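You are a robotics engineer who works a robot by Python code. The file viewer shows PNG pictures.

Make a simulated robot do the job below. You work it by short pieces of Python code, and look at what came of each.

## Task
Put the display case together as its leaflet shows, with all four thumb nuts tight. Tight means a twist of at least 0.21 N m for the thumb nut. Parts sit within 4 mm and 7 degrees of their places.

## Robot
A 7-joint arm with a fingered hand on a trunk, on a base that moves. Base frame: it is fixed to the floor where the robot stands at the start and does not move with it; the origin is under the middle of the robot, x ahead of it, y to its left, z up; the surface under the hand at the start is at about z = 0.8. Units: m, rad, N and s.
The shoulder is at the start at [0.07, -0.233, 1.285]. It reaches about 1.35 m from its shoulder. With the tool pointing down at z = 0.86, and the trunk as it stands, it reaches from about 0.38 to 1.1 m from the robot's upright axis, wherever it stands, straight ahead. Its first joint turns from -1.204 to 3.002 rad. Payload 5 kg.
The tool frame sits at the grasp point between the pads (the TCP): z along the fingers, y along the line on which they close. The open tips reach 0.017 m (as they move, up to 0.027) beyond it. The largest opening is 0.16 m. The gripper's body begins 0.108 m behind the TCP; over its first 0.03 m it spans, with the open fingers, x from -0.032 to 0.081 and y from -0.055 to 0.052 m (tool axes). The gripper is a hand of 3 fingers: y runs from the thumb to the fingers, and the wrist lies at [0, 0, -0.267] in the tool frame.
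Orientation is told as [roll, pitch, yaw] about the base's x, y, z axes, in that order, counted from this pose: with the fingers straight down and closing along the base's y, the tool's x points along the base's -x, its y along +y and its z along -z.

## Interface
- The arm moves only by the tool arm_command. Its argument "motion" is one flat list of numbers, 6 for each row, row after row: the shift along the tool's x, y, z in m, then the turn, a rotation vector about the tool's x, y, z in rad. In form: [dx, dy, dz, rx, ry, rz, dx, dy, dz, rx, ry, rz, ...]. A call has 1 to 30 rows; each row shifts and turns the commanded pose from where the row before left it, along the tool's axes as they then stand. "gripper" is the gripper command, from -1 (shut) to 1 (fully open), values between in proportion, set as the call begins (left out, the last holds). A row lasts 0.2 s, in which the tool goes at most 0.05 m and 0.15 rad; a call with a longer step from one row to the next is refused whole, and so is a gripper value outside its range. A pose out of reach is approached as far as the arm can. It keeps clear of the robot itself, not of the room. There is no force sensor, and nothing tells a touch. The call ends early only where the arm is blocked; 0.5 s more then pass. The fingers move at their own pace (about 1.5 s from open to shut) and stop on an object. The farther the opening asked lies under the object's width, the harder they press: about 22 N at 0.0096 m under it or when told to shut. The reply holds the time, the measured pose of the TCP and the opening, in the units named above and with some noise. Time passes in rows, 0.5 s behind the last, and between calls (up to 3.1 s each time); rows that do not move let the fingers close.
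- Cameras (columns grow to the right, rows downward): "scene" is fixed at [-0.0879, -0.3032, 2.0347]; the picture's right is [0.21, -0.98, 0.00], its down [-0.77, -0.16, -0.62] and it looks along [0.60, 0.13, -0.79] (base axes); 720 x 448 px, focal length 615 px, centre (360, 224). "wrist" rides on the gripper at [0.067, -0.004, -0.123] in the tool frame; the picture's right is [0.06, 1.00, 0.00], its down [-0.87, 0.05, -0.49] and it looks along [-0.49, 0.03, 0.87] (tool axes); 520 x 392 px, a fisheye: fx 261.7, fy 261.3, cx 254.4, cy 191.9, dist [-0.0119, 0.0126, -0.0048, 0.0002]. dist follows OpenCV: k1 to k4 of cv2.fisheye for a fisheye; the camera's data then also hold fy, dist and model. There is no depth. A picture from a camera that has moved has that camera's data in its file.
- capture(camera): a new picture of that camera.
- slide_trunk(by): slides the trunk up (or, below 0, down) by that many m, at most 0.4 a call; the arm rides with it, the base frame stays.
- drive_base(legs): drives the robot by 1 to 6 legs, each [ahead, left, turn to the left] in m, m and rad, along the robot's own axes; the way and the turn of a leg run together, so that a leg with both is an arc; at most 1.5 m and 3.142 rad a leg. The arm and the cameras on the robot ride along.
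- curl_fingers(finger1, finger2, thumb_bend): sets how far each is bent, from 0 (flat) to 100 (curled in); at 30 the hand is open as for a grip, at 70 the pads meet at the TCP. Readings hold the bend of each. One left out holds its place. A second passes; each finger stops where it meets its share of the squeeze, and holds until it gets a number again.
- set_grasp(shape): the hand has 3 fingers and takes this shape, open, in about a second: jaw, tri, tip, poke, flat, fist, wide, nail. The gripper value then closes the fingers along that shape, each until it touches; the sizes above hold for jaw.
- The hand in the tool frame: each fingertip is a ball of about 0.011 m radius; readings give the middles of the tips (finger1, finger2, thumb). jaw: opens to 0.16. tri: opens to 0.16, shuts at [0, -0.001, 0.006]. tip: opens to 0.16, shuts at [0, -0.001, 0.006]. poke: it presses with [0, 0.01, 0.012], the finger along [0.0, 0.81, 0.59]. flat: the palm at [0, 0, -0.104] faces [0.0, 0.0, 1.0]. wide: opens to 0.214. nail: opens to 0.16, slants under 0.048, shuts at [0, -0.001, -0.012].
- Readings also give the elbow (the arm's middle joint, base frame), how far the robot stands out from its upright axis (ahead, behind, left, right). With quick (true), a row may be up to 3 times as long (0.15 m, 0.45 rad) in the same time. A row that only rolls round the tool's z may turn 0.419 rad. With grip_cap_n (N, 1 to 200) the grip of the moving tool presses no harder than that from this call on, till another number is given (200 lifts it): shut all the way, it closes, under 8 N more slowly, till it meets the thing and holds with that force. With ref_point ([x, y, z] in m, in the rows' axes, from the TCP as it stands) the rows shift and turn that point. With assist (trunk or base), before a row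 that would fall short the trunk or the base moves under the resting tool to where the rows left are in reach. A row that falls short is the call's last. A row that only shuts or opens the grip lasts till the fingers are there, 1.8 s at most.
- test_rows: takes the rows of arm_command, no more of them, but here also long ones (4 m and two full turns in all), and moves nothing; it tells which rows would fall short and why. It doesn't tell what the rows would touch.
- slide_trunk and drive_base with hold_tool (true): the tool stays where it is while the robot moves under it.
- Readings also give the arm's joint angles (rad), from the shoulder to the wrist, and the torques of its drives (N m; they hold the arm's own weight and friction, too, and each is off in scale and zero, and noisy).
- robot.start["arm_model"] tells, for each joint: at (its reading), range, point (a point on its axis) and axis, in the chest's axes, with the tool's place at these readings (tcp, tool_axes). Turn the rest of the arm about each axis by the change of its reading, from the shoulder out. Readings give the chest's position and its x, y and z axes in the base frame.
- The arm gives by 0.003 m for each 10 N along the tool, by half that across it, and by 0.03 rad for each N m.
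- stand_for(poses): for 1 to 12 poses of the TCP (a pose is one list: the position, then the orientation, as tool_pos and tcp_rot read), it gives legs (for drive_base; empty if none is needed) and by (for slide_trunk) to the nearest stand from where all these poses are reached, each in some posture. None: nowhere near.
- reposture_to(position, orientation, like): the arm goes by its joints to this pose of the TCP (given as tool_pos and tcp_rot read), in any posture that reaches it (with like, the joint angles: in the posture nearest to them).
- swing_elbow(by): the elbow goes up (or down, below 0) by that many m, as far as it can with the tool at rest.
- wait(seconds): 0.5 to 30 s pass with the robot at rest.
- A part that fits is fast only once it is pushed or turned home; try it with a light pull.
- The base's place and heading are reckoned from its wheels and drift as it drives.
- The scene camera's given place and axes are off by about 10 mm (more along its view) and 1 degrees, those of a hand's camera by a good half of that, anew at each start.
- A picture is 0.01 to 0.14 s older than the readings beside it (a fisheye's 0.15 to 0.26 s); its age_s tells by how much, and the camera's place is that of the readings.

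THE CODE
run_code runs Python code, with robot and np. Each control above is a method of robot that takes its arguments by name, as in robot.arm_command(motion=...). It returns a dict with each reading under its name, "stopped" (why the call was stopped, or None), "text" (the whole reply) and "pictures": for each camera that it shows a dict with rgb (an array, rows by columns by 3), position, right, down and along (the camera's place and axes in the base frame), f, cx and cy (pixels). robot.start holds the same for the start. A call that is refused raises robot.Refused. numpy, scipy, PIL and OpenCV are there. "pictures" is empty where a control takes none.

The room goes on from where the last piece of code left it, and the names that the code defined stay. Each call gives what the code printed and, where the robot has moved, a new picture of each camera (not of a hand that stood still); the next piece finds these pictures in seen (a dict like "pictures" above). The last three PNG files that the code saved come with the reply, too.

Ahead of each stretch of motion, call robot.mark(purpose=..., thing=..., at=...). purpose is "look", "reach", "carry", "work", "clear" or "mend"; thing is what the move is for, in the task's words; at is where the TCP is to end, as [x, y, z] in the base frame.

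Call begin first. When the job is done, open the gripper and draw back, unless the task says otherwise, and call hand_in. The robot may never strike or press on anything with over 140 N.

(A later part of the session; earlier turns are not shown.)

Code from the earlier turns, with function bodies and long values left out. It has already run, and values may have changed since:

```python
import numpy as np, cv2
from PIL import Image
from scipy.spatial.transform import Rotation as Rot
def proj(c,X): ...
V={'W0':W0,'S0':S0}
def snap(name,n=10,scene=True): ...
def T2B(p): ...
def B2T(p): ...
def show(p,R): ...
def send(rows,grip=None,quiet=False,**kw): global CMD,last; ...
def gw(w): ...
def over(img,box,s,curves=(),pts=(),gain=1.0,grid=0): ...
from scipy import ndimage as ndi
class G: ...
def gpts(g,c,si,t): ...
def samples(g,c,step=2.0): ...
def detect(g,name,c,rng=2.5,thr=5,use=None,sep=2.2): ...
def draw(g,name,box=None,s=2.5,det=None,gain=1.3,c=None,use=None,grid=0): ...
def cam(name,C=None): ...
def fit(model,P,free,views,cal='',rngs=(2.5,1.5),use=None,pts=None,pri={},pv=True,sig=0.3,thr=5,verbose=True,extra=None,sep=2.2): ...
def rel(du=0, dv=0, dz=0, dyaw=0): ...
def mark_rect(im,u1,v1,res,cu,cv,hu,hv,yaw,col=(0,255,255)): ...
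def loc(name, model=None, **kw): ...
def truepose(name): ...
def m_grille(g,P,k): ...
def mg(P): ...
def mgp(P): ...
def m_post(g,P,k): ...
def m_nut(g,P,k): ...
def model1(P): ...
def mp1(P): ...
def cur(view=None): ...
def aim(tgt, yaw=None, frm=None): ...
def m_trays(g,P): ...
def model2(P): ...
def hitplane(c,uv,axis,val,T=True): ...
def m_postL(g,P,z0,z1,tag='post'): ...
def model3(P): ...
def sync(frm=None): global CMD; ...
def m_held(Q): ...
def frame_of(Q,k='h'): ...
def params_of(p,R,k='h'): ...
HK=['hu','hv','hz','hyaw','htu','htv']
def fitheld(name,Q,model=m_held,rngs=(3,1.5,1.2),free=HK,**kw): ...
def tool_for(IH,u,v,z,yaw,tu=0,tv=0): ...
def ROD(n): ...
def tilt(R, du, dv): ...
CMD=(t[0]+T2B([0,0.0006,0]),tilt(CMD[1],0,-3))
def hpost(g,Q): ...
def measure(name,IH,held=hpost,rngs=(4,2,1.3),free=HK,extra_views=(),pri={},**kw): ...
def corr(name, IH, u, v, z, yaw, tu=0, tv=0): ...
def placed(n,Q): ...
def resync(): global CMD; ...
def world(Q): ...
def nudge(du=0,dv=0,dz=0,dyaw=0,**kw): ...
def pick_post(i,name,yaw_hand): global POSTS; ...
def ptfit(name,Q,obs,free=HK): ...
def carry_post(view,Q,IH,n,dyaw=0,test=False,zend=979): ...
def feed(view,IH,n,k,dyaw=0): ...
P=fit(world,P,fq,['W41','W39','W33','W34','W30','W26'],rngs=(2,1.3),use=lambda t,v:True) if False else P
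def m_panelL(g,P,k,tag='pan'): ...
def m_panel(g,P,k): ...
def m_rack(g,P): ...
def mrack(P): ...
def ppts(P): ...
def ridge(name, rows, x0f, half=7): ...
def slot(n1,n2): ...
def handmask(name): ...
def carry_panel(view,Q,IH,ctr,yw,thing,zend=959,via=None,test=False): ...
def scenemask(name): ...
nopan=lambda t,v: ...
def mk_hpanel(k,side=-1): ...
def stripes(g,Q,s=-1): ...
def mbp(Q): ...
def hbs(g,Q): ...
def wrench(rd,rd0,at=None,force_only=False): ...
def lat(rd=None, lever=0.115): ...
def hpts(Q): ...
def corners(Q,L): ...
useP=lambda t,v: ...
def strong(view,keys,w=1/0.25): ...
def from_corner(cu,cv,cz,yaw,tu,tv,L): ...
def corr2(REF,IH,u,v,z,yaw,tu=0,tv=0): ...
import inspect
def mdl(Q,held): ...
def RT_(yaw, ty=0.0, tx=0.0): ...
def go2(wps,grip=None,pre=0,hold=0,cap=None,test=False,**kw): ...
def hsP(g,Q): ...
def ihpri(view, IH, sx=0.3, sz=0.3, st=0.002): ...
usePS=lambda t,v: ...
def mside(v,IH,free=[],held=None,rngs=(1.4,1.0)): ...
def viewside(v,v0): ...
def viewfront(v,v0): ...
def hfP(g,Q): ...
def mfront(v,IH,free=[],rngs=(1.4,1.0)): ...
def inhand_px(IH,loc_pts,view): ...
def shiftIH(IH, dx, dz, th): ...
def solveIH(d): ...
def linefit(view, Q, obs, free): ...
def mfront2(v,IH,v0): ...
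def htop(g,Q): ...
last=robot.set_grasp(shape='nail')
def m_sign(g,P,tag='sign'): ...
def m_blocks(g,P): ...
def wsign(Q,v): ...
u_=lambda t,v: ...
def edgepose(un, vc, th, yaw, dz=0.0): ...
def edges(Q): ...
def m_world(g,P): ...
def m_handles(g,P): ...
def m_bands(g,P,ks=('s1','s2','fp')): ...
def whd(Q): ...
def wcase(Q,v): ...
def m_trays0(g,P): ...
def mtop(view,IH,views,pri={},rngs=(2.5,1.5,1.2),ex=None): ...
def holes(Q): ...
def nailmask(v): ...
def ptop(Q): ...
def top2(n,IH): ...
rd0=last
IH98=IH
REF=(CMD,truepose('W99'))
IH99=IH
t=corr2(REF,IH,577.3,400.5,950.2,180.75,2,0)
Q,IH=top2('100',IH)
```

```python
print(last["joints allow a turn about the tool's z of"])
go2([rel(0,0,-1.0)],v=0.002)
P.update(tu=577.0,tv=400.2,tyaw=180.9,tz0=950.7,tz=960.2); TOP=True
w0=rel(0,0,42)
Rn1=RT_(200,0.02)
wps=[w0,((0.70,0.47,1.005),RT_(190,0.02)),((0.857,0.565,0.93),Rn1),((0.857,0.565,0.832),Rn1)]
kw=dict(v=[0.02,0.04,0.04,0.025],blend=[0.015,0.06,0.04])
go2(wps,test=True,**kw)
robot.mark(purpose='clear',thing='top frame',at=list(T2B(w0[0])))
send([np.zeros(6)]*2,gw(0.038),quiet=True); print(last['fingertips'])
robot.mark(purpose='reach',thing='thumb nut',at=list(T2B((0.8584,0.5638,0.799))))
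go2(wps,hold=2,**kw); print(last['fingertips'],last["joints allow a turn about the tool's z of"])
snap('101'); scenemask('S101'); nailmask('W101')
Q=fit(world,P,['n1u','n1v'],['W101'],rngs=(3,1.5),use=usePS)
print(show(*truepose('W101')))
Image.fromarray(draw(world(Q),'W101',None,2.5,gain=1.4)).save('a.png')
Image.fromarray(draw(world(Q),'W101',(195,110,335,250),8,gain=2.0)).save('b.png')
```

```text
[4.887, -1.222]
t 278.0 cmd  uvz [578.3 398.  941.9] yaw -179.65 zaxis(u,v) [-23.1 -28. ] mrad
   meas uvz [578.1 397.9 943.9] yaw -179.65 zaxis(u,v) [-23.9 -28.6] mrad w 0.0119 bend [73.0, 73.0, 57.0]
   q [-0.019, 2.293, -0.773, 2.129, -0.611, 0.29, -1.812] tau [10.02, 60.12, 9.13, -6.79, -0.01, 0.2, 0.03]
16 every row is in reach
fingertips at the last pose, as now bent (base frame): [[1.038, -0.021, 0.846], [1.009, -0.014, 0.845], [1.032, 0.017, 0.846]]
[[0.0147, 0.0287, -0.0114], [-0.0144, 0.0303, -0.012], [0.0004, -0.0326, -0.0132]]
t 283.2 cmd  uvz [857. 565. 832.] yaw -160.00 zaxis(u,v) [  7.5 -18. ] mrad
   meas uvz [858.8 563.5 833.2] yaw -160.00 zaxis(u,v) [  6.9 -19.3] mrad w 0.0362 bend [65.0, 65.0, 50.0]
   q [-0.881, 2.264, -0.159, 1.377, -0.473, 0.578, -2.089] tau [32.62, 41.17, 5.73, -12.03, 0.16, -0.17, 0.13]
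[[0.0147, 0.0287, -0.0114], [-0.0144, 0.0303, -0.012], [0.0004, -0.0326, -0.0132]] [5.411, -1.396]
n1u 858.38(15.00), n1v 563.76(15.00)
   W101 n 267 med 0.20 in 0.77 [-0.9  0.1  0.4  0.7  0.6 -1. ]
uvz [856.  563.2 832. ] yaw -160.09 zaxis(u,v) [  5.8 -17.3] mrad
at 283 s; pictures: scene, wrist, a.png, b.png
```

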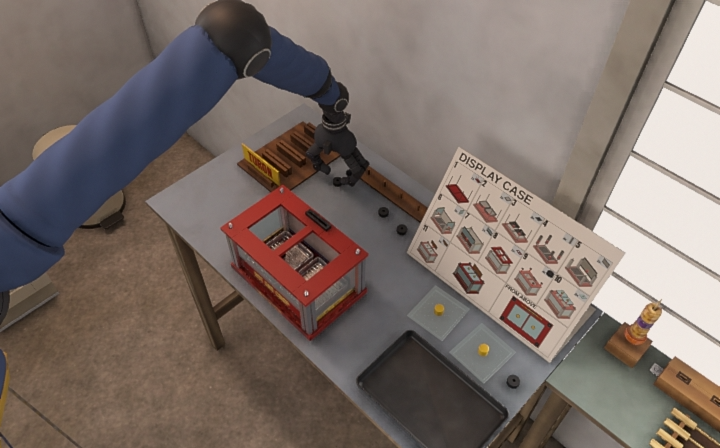

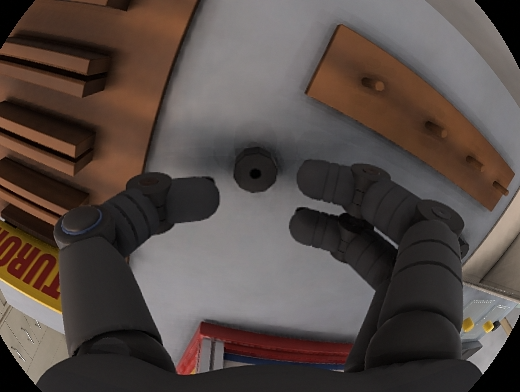

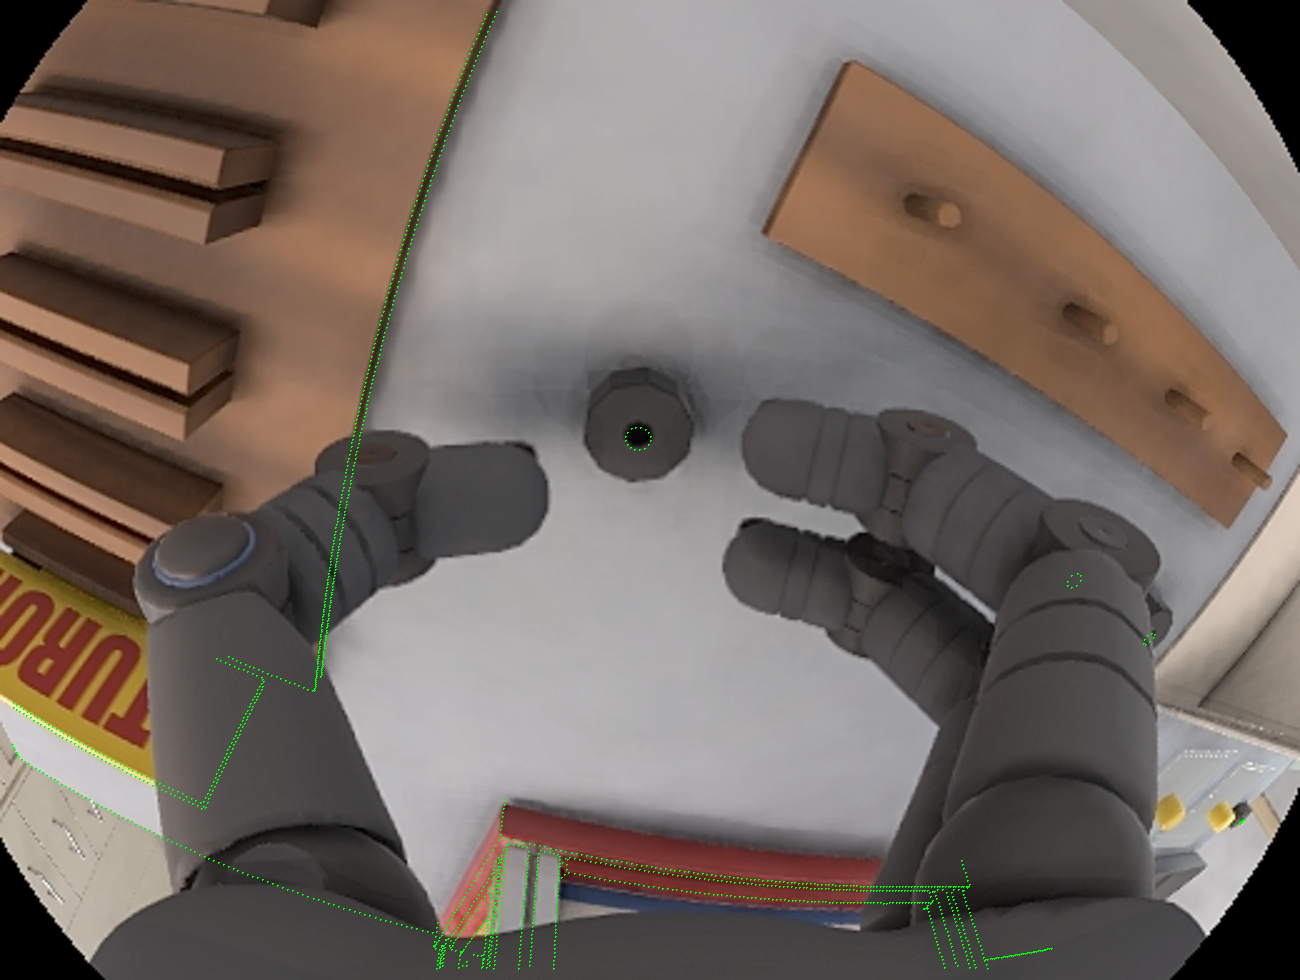

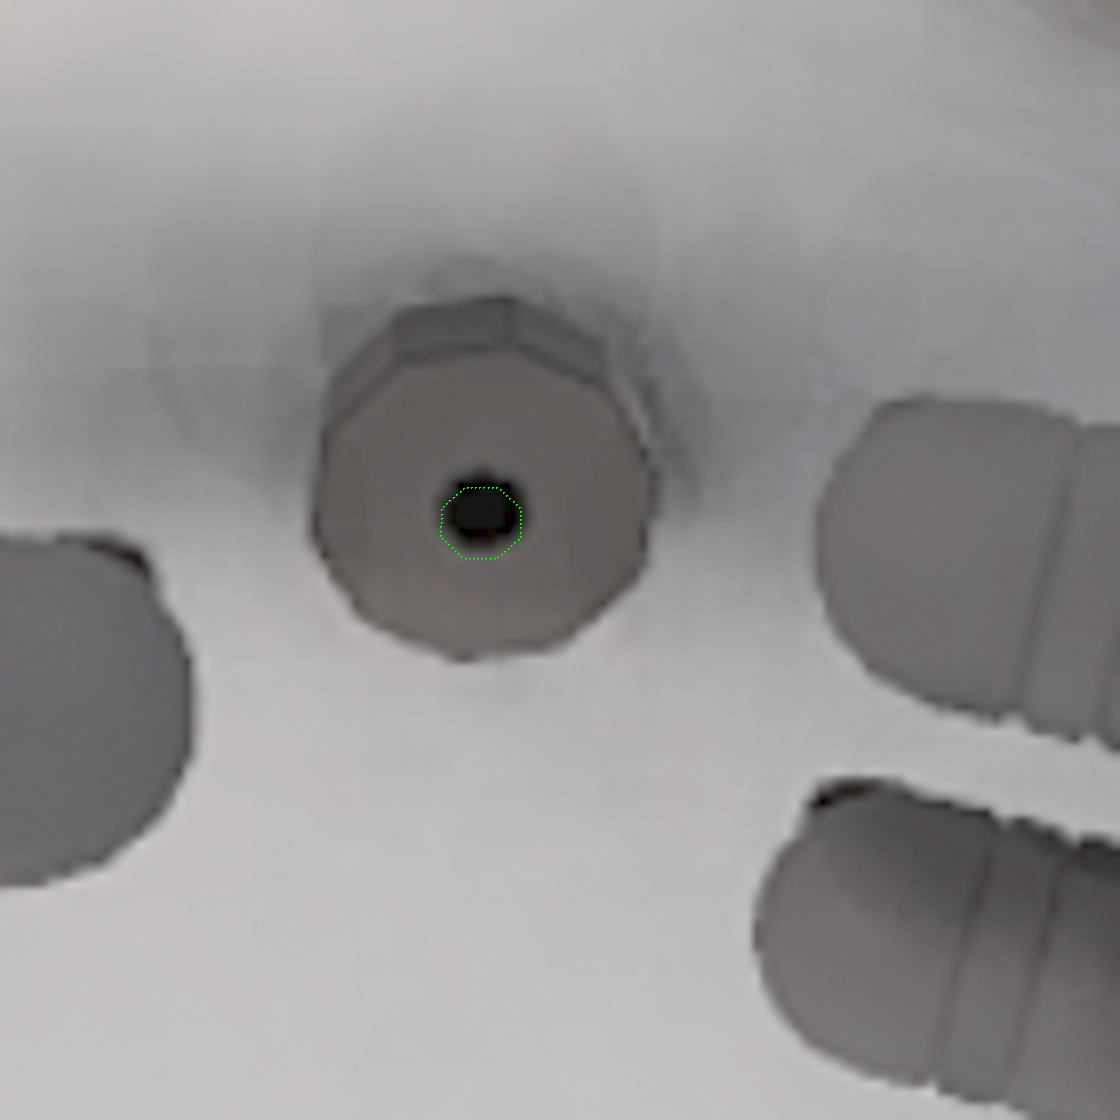

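```python
ims=[]
for v,n in(('W93','n2'),('W88','n2'),('W72','n2'),('W52','n1'),('W60','n1'),('W67','n1'),('W85','n1'),('W64','n2')):
    c=cam(v); uv=proj(c,T2B(np.array([P[n+'u'],P[n+'v'],808])*1e-3)); box=(int(uv[0])-15,int(uv[1])-15,int(uv[0])+15,int(uv[1])+15)
    g=G().fr(P[n+'u'],P[n+'v'],0,0); a=np.linspace(0,6.3,30); cv=[(proj(c,g.X(np.c_[14*np.cos(a),14*np.sin(a),a*0+z])),k) for z,k in((815.9,0),(799.7,2))]
    ims.append(np.vstack([over(V[v]['rgb'],box,7,gain=2.0),over(V[v]['rgb'],box,7,curves=cv,gain=2.0)]))
Image.fromarray(np.hstack(ims)).save('a.png')
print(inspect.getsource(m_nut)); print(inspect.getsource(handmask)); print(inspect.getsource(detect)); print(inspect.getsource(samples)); print([k for k in dir(G) if not k.startswith('__')]); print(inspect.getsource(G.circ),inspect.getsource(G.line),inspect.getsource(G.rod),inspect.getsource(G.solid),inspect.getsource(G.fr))
```

```text
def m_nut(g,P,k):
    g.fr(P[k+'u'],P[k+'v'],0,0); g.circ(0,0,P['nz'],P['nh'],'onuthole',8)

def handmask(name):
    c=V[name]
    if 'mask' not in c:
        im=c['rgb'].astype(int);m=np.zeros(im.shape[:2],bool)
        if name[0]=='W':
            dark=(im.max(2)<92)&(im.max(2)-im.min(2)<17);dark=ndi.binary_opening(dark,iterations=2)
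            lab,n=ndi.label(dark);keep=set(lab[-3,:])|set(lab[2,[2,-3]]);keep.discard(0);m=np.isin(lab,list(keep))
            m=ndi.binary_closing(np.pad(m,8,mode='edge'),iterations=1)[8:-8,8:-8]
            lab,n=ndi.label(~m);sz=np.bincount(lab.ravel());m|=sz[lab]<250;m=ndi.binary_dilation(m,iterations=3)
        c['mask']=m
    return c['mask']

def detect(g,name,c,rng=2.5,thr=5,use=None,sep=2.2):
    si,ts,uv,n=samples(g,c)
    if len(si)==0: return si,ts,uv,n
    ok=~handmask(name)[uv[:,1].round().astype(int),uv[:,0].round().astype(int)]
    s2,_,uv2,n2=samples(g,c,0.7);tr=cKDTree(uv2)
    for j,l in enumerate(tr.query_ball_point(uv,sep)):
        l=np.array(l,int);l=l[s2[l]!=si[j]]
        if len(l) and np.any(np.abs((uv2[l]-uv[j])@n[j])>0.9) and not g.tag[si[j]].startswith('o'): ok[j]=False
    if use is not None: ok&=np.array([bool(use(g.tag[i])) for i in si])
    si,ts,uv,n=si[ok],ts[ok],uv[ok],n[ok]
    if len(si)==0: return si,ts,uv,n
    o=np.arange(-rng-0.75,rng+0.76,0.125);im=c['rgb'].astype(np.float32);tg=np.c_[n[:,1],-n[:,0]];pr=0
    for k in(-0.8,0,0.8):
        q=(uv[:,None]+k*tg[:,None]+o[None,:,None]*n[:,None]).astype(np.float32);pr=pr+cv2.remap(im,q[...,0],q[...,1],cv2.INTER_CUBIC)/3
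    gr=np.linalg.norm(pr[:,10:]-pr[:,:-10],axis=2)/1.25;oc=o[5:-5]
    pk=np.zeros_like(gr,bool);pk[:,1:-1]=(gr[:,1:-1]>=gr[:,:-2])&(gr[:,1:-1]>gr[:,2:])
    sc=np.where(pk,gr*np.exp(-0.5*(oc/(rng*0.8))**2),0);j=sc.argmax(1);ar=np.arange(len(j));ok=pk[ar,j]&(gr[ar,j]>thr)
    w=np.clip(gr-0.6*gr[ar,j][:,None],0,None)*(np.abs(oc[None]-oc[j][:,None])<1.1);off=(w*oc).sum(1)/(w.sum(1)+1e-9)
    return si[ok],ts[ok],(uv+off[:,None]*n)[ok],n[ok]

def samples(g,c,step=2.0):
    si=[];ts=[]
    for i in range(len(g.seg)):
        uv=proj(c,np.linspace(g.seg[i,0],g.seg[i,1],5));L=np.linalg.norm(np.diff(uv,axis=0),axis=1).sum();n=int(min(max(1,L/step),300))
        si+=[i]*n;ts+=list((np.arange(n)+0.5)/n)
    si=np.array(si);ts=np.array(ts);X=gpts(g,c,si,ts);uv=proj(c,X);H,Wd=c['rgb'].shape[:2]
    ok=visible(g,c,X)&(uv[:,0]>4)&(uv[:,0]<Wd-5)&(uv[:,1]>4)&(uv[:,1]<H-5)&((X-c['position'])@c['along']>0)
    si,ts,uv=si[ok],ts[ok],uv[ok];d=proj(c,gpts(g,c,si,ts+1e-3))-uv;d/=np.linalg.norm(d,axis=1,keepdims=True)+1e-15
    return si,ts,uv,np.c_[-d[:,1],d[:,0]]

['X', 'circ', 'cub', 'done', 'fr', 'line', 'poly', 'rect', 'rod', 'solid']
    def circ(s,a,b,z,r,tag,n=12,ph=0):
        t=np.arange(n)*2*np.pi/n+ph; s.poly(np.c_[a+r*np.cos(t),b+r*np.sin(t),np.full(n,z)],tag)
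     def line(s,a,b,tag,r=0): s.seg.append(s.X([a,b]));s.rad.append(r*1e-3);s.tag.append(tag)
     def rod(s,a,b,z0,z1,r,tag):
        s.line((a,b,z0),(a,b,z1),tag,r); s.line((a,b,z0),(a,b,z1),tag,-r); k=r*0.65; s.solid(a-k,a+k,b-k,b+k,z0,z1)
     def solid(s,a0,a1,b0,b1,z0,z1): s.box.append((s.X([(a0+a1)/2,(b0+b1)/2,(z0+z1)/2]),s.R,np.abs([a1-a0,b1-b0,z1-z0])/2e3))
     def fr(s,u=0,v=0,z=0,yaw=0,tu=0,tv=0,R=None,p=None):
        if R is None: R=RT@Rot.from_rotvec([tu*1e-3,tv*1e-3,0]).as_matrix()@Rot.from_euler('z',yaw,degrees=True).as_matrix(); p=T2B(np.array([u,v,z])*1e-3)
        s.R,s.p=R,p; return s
at 283 s; pictures: a.png
```

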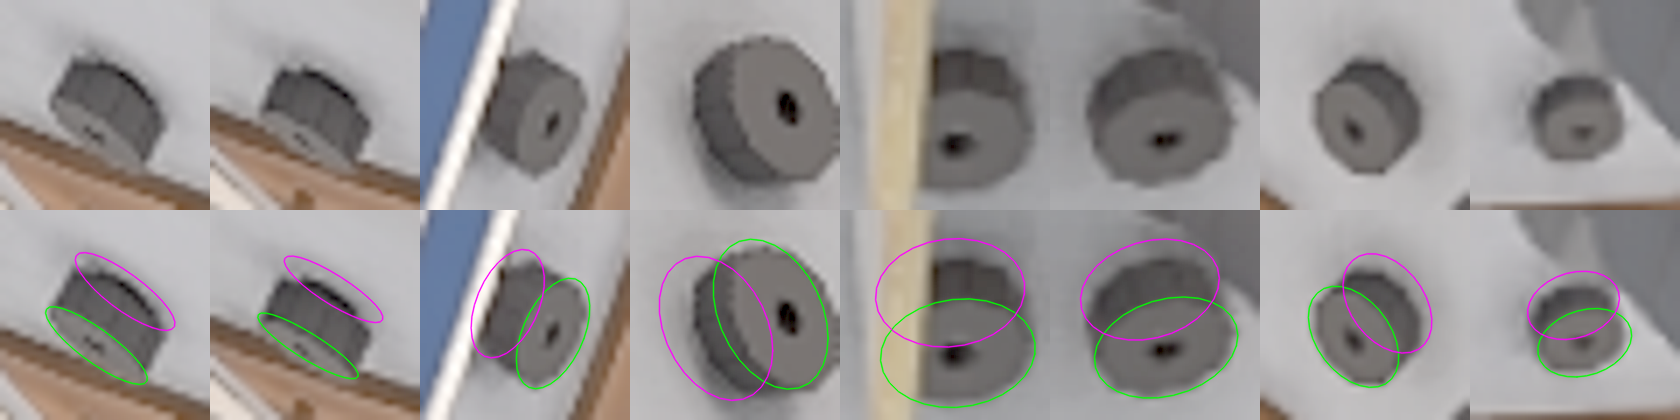

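```python
P.update(nR=13.3,nH=11.,nz=815.7,n1yaw=0.,n2yaw=0.,n3yaw=0.,n4yaw=0.)
def m_nutL(g,P,top,tag='nut'):
    R=P['nR']; t=np.arange(12)*np.pi/6; xy=np.c_[R*np.cos(t),R*np.sin(t)]
    g.poly(np.c_[xy,np.full(12,top)],'o'+tag); g.poly(np.c_[xy,np.full(12,top-P['nH'])],'o'+tag+'B')
    R0,p0=g.R,g.p; f=R*np.cos(np.pi/12); h=R*np.sin(np.pi/12)
    for k in range(6):
        g.R=R0@Rot.from_euler('z',15+30*k,degrees=True).as_matrix(); g.solid(-f,f,-h,h,top-P['nH'],top)
    g.R=R0; g.circ(0,0,top,P['nh'],'o'+tag+'hole',8)
def m_nut(g,P,k):
    g.fr(P[k+'u'],P[k+'v'],0,P[k+'yaw']); m_nutL(g,P,P['nz'])
def tipmask(v,grow=2):
    # hand mask: dark blob from the picture's foot, cut to what lies outward of the fingertips, plus the tips' discs
    c=cam(v); tp,tR=truepose(v); ft=np.array(V[v]['rd']['fingertips']); H,Wd=c['rgb'].shape[:2]
    im=V[v]['rgb'].astype(int); dark=((im.max(2)<115)&(np.ptp(im,axis=2)<18)); dark=ndi.binary_closing(ndi.binary_opening(dark,iterations=1),iterations=2)
    uv=np.array([proj(c,tp+tR@(f+np.array([0,0.001,0]))) for f in ft]); yy,xx=np.mgrid[:H,:Wd]; m=np.zeros((H,Wd),bool)
    for f,q in zip(ft,uv):
        r=0.0115/np.linalg.norm(tp+tR@f-c['position'])*261; m|=(np.hypot(xx-q[0],yy-q[1])<r)
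    side=((xx<uv[2,0])&(yy>uv[2,1]-32))|((xx>uv[0,0])&(yy>uv[0,1]-30))|((xx>uv[1,0])&(yy>uv[1,1]-20))|(yy>352)
    m|=dark&side; m|=np.hypot(xx-254.4,yy-191.9)>262
    V[v]['mask']=ndi.binary_dilation(m,iterations=grow)
tipmask('W101')
def wn(Q,v):
    g=G(); m_nut(g,Q,'n1'); return g.done()
wn.perview=True
def bestyaw(model,Q,key,v):
    best=None
    for y in (0,7.5,15,22.5):
        q=dict(Q); q[key]=y; g=model(q); D=detect(g,v,cam(v),1.5,4,lambda t:t in('onut','onutB','ohn','ohnB'))
        e=((proj(cam(v),gpts(g,cam(v),D[0],D[1]))-D[2])*D[3]).sum(1)
        A=np.c_[D[3],np.ones(len(e))]; r=e-A@np.linalg.lstsq(A,e,rcond=None)[0]; s=np.mean(np.minimum(np.abs(r),0.6))
        if best is None or s<best[0]: best=(s,y)
    return best[1]
loc('W101',world,use=usePS)
P['n1yaw']=bestyaw(lambda q:wn(q,0),P,'n1yaw','W101'); print(P['n1yaw'])
Q=fit(wn,P,['n1u','n1v','n1yaw','nR','nH','nz','nh'],['W101','W52','W60','W67','W85','W66','W59'],rngs=(2,1.3),pv=False,thr=3)
Image.fromarray(np.hstack([draw(wn(Q,0),'W101',(225,135,285,200),12,gain=2.0,det=fit.D['W101']),cv2.resize((V['W101']['mask']*255).astype(np.uint8),(1035,780))[...,None].repeat(3,2)])).save('a.png')
```

```text
W101 n 353 med 0.24 in 0.69 [-1.2  0.5  0.6  0.3  1.2 -1.1]
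15
n1u 858.75(0.05), n1v 564.01(0.05), n1yaw 16.56(1.08), nR 13.48(0.05), nH 12.70(0.22), nz 816.32(0.11), nh 3.60(0.07)
   W101 n 100 med 0.20 in 0.80 
   W52 n 35 med 0.65 in 0.34 
   W60 n 40 med 0.29 in 0.65 
   W67 n 0 med 0.00 in 0.00 
   W85 n 28 med 0.15 in 0.96 
   W66 n 0 med 0.00 in 0.00 
   W59 n 39 med 0.28 in 0.85
at 283 s; pictures: a.png
```

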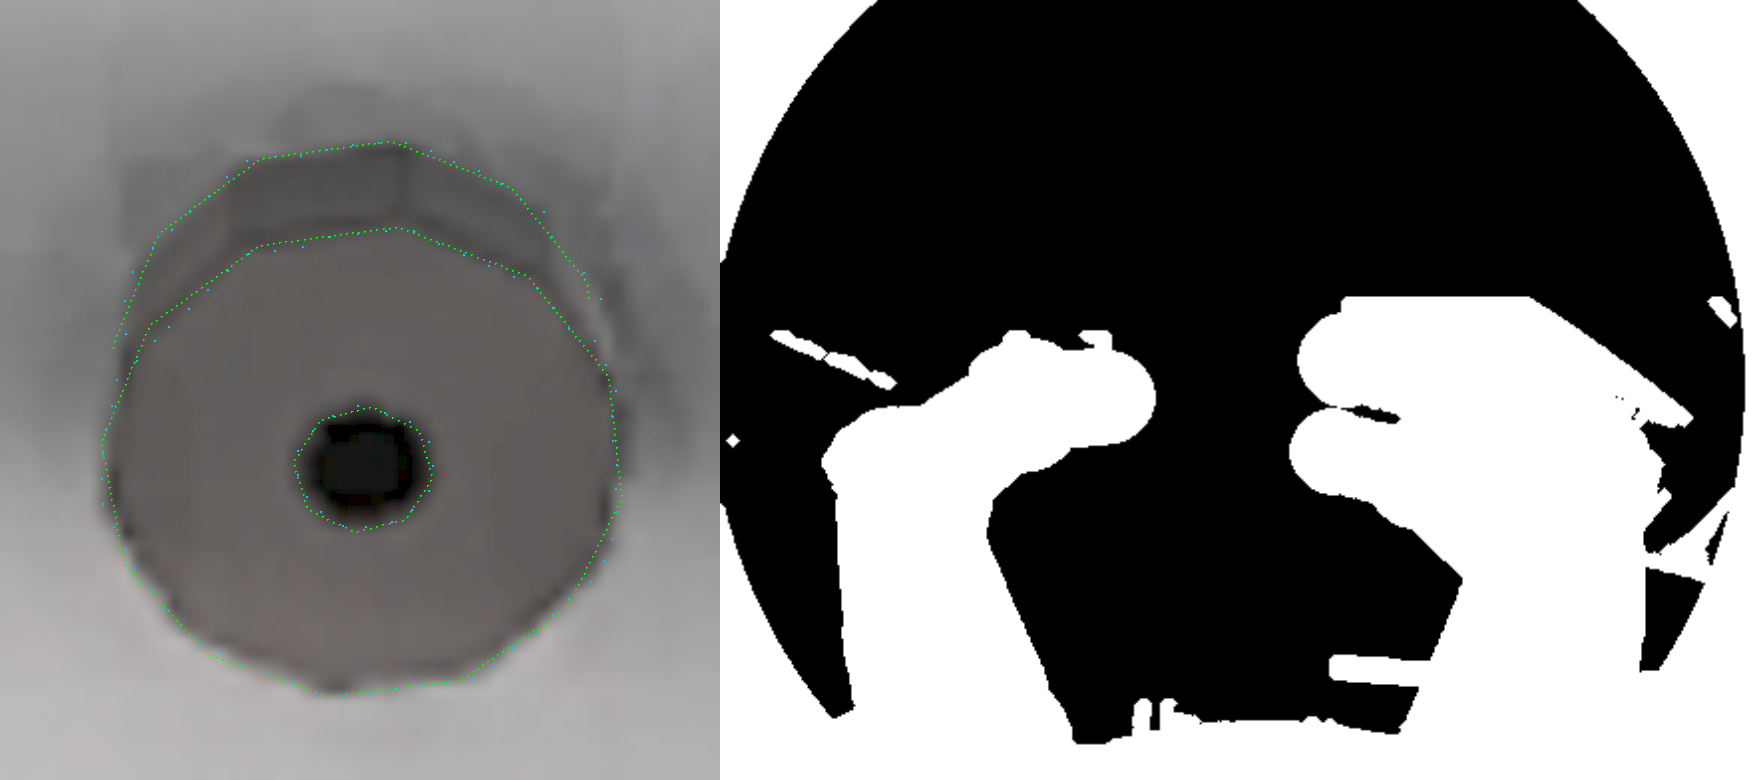

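```python
P.update({k:Q[k] for k in('n1u','n1v','n1yaw','nR','nh')}); P['nz']=816.2; P['nH']=12.5
Q=fit(lambda q:wn(q,0),P,['n1u','n1v','n1yaw'],['W101'],rngs=(1.3,),pv=False,thr=3); P.update({k:Q[k] for k in('n1u','n1v','n1yaw')})
def nut_target(k,yaw,z,view,y=0.2):
    R=RT_(yaw,0.0); p=np.array([P[k+'u'],P[k+'v'],z])*1e-3-B2T(R@np.array([0,y*1e-3,0])); return aim(p,R,truepose(view))
t=nut_target('n1',P['n1yaw']+195,798.8,'W101')
go2([(t[0]+np.array([0,0,0.019]),t[1]),t],v=[0.012,0.008],w=0.1,blend=0.004,hold=2)
snap('102',scene=False); tipmask('W102')
Q=fit(world,P,[],['W102'],rngs=(2.5,1.5),use=usePS,thr=3)
tp,tR=truepose('W102'); print(show(tp,tR),'nut in tool',tR.T@(T2B(np.array([P['n1u'],P['n1v'],P['nz']])*1e-3)-tp)*1e3)
Image.fromarray(draw(world(Q),'W102',(185,130,335,260),8,gain=2.0)).save('b.png')
```

```text
n1u 858.76(0.05), n1v 563.98(0.05), n1yaw 16.53(1.15)
   W101 n 100 med 0.22 in 0.79 
t 285.2 cmd  uvz [860.2 566.  798.7] yaw -148.41 zaxis(u,v) [2.3 1.2] mrad
   meas uvz [862.5 564.4 798.9] yaw -148.65 zaxis(u,v) [ 7.2 -4.4] mrad w 0.0365 bend [65.0, 65.0, 50.0]
   q [-0.958, 2.272, -0.166, 1.346, -0.372, 0.578, -2.238] tau [32.12, 36.63, 5.36, -12.25, -0.04, -0.16, 0.08]

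   W102 n 291 med 0.21 in 0.86 [0.3 0.1 1.8 0.1 1.4 0.2]
uvz [859.7 564.  798.5] yaw -148.84 zaxis(u,v) [ 6.5 -3.3] mrad nut in tool [ -0.71438336  -0.38547397 -17.69201882]
at 285 s; pictures: scene, wrist, b.png
```

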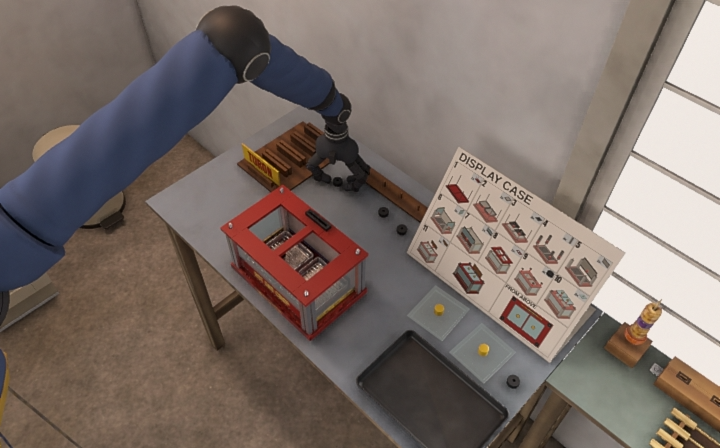

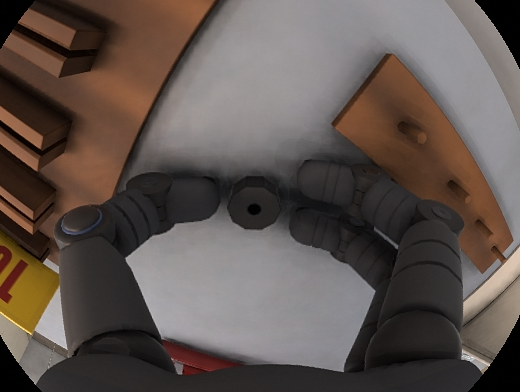

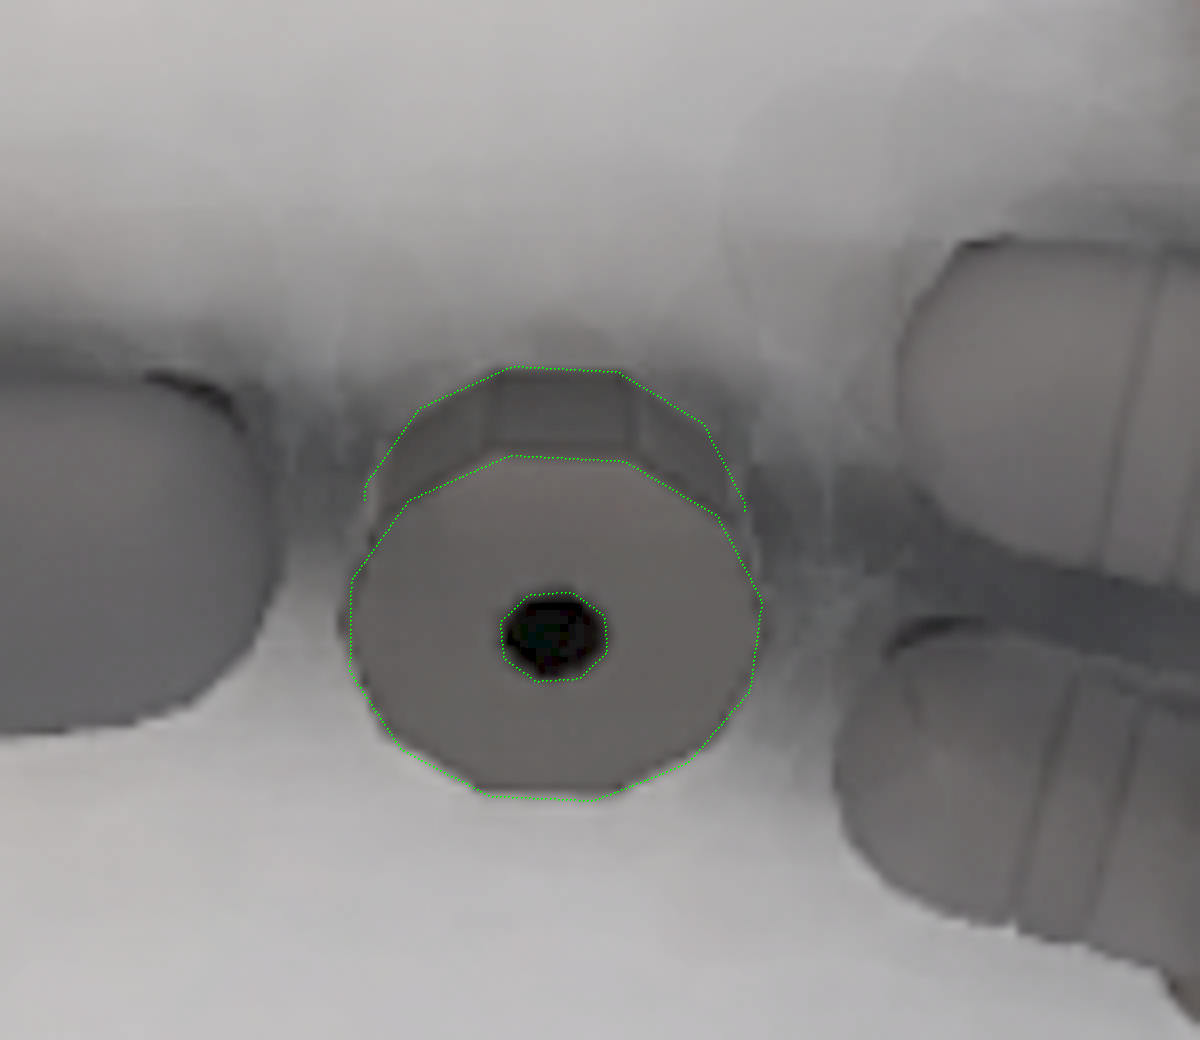

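```python
NS=10
def m_nutL(g,P,top,tag='nut'):
    R=P['nR']; t=np.arange(NS)*2*np.pi/NS; xy=np.c_[R*np.cos(t),R*np.sin(t)]
    g.poly(np.c_[xy,np.full(NS,top)],'o'+tag); g.poly(np.c_[xy,np.full(NS,top-P['nH'])],'o'+tag+'B')
    R0,p0=g.R,g.p; f=R*np.cos(np.pi/NS); h=R*np.sin(np.pi/NS)
    for k in range(NS//2):
        g.R=R0@Rot.from_euler('z',(0.5+k)*360/NS,degrees=True).as_matrix(); g.solid(-f,f,-h,h,top-P['nH'],top)
    g.R=R0; g.circ(0,0,top,P['nh'],'o'+tag+'hole',8)
def bestyaw(model,Q,key,v):
    best=None
    for y in np.arange(0,36,4.):
        q=dict(Q); q[key]=y; g=model(q); D=detect(g,v,cam(v),1.5,3,lambda t:t in('onut','onutB','ohn','ohnB'))
        e=((proj(cam(v),gpts(g,cam(v),D[0],D[1]))-D[2])*D[3]).sum(1)
        A=np.c_[D[3],np.ones(len(e))]; r=e-A@np.linalg.lstsq(A,e,rcond=None)[0]; s=np.mean(np.minimum(np.abs(r),0.6))
        if best is None or s<best[0]: best=(s,y)
    return best[1]
P['n1yaw']=bestyaw(lambda q:wn(q,0),P,'n1yaw','W102'); print(P['n1yaw'])
Q=fit(wn,P,['n1u','n1v','n1yaw','nR','nH','nh','nz'],['W101','W102','W85','W59'],rngs=(1.6,1.2),pv=False,thr=2.5,pri={'nz':(816.1,0.2)})
Image.fromarray(np.hstack([draw(wn(Q,0),'W101',(225,135,285,200),12,gain=2.0),draw(wn(Q,0),'W102',(222,170,288,235),12,gain=2.0)])).save('a.png')
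```

```text
16.0
n1u 858.70(0.05), n1v 563.96(0.05), n1yaw 15.01(0.61), nR 13.68(0.03), nH 12.58(0.16), nh 3.60(0.05), nz 816.14(0.10)
   W101 n 106 med 0.21 in 0.79 
   W102 n 120 med 0.17 in 0.79 
   W85 n 29 med 0.14 in 1.00 
   W59 n 39 med 0.26 in 0.92
at 285 s; pictures: a.png
```

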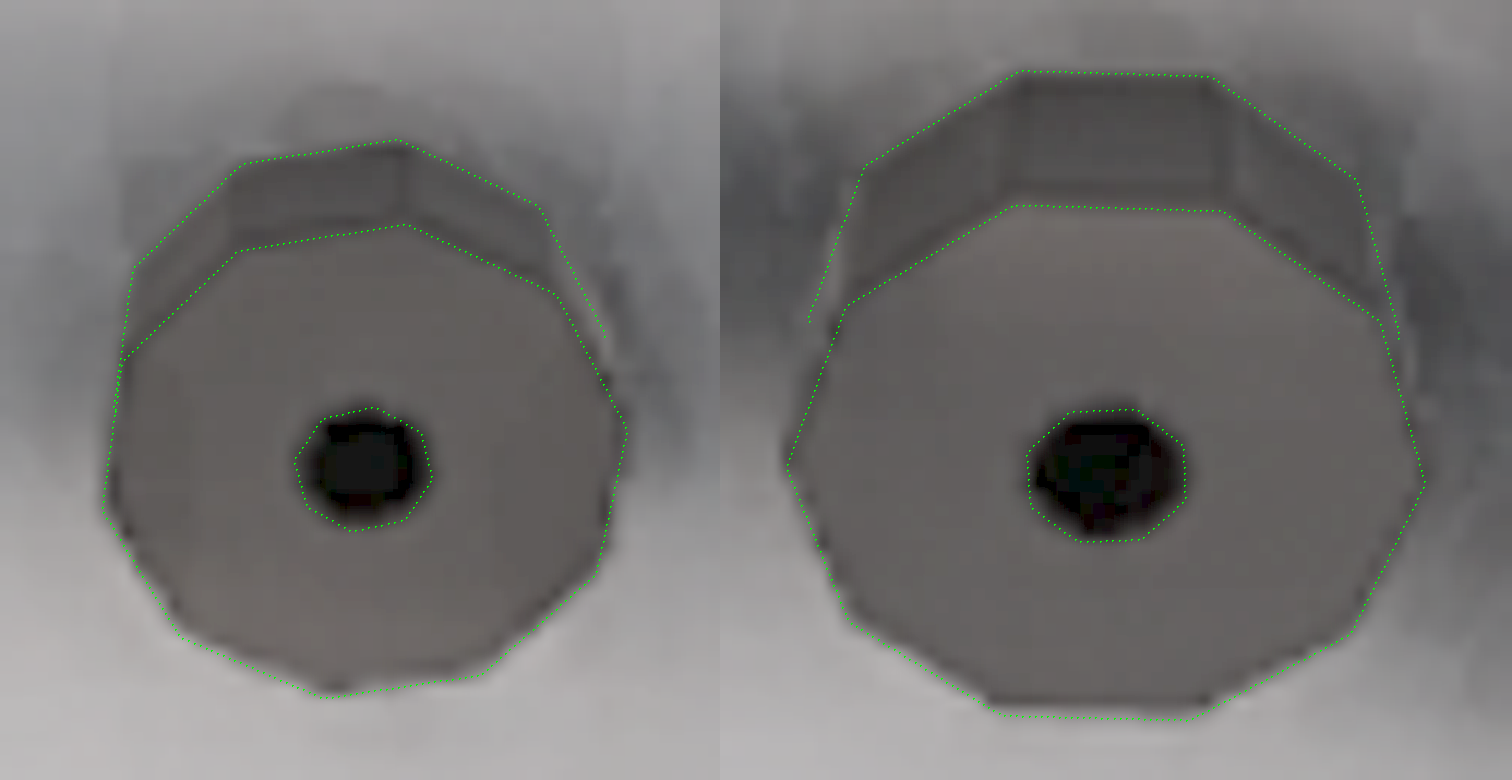

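```python
P.update({k:Q[k] for k in('n1u','n1v','n1yaw','nR','nH','nh','nz')})
t=nut_target('n1',231.0,798.5,'W102',y=0.3)
go2([t],v=0.004,w=0.13)
send([np.zeros(6)]*5,-1,grip_cap_n=14); print(last['fingertips'])
snap('103',scene=False); tipmask('W103')
def hnut(g,Q): m_nutL(g,Q,16.3,'hn')
def part_in_hand(view,u,v,z,yaw):
    q=dict(P); q.update(zip(HK,(u,v,z,yaw,0,0))); p,R=frame_of(q); tp,tR=truepose(view); return (tR.T@(p-tp),tR.T@R)
NUTS='234'
IH=part_in_hand('W103',P['n1u'],P['n1v'],799.8,P['n1yaw'])
Q,IH=measure('W103',IH,held=hnut,rngs=(3,2,1.3),use=usePS,thr=2.5,pri={'hz':0.3,'htu':3,'htv':3})
Image.fromarray(draw(measure.g,'W103',(185,130,335,260),8,gain=2.0,det=fit.D['W103'])).save('b.png')
```

```text
t 286.7 cmd  uvz [859.  566.2 798.7] yaw -128.57 zaxis(u,v) [-5.2  3.8] mrad
   meas uvz [858.9 564.7 799.3] yaw -128.59 zaxis(u,v) [1.9 4.8] mrad w 0.0374 bend [65.0, 65.0, 51.0]
   q [-0.965, 2.318, -0.246, 1.356, -0.248, 0.597, -2.508] tau [33.25, 38.16, 4.22, -13.18, -0.01, -0.12, 0.05]
t 289.2 cmd  uvz [859.  566.2 798.7] yaw -128.57 zaxis(u,v) [-5.2  3.8] mrad
   meas uvz [858.6 564.9 799.2] yaw -128.76 zaxis(u,v) [-0.8  3. ] mrad w 0.0111 bend [73.0, 73.0, 57.0]
   q [-0.967, 2.318, -0.244, 1.354, -0.251, 0.6, -2.506] tau [34.2, 37.2, 3.5, -12.3, -0.04, 0.11, 0.15]
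[[0.0152, 0.0137, -0.0116], [-0.0145, 0.0134, -0.0122], [-0.0004, -0.0186, -0.014]]
hu 858.70(0.36), hv 562.69(0.29), hz 799.74(0.29), hyaw 21.07(1.73), htu 0.25(2.89), htv -0.25(2.91)
   W103 n 128 med 0.23 in 0.73 [-0.   1.2  1.1  1.   0.5  1.7]
tool uvz [859.2 562.9 799.1] yaw -128.96 zaxis(u,v) [-2.5  1.3] mrad | in hand [-0.48 -0.23 -0.62]
at 289 s; pictures: scene, wrist, b.png
```

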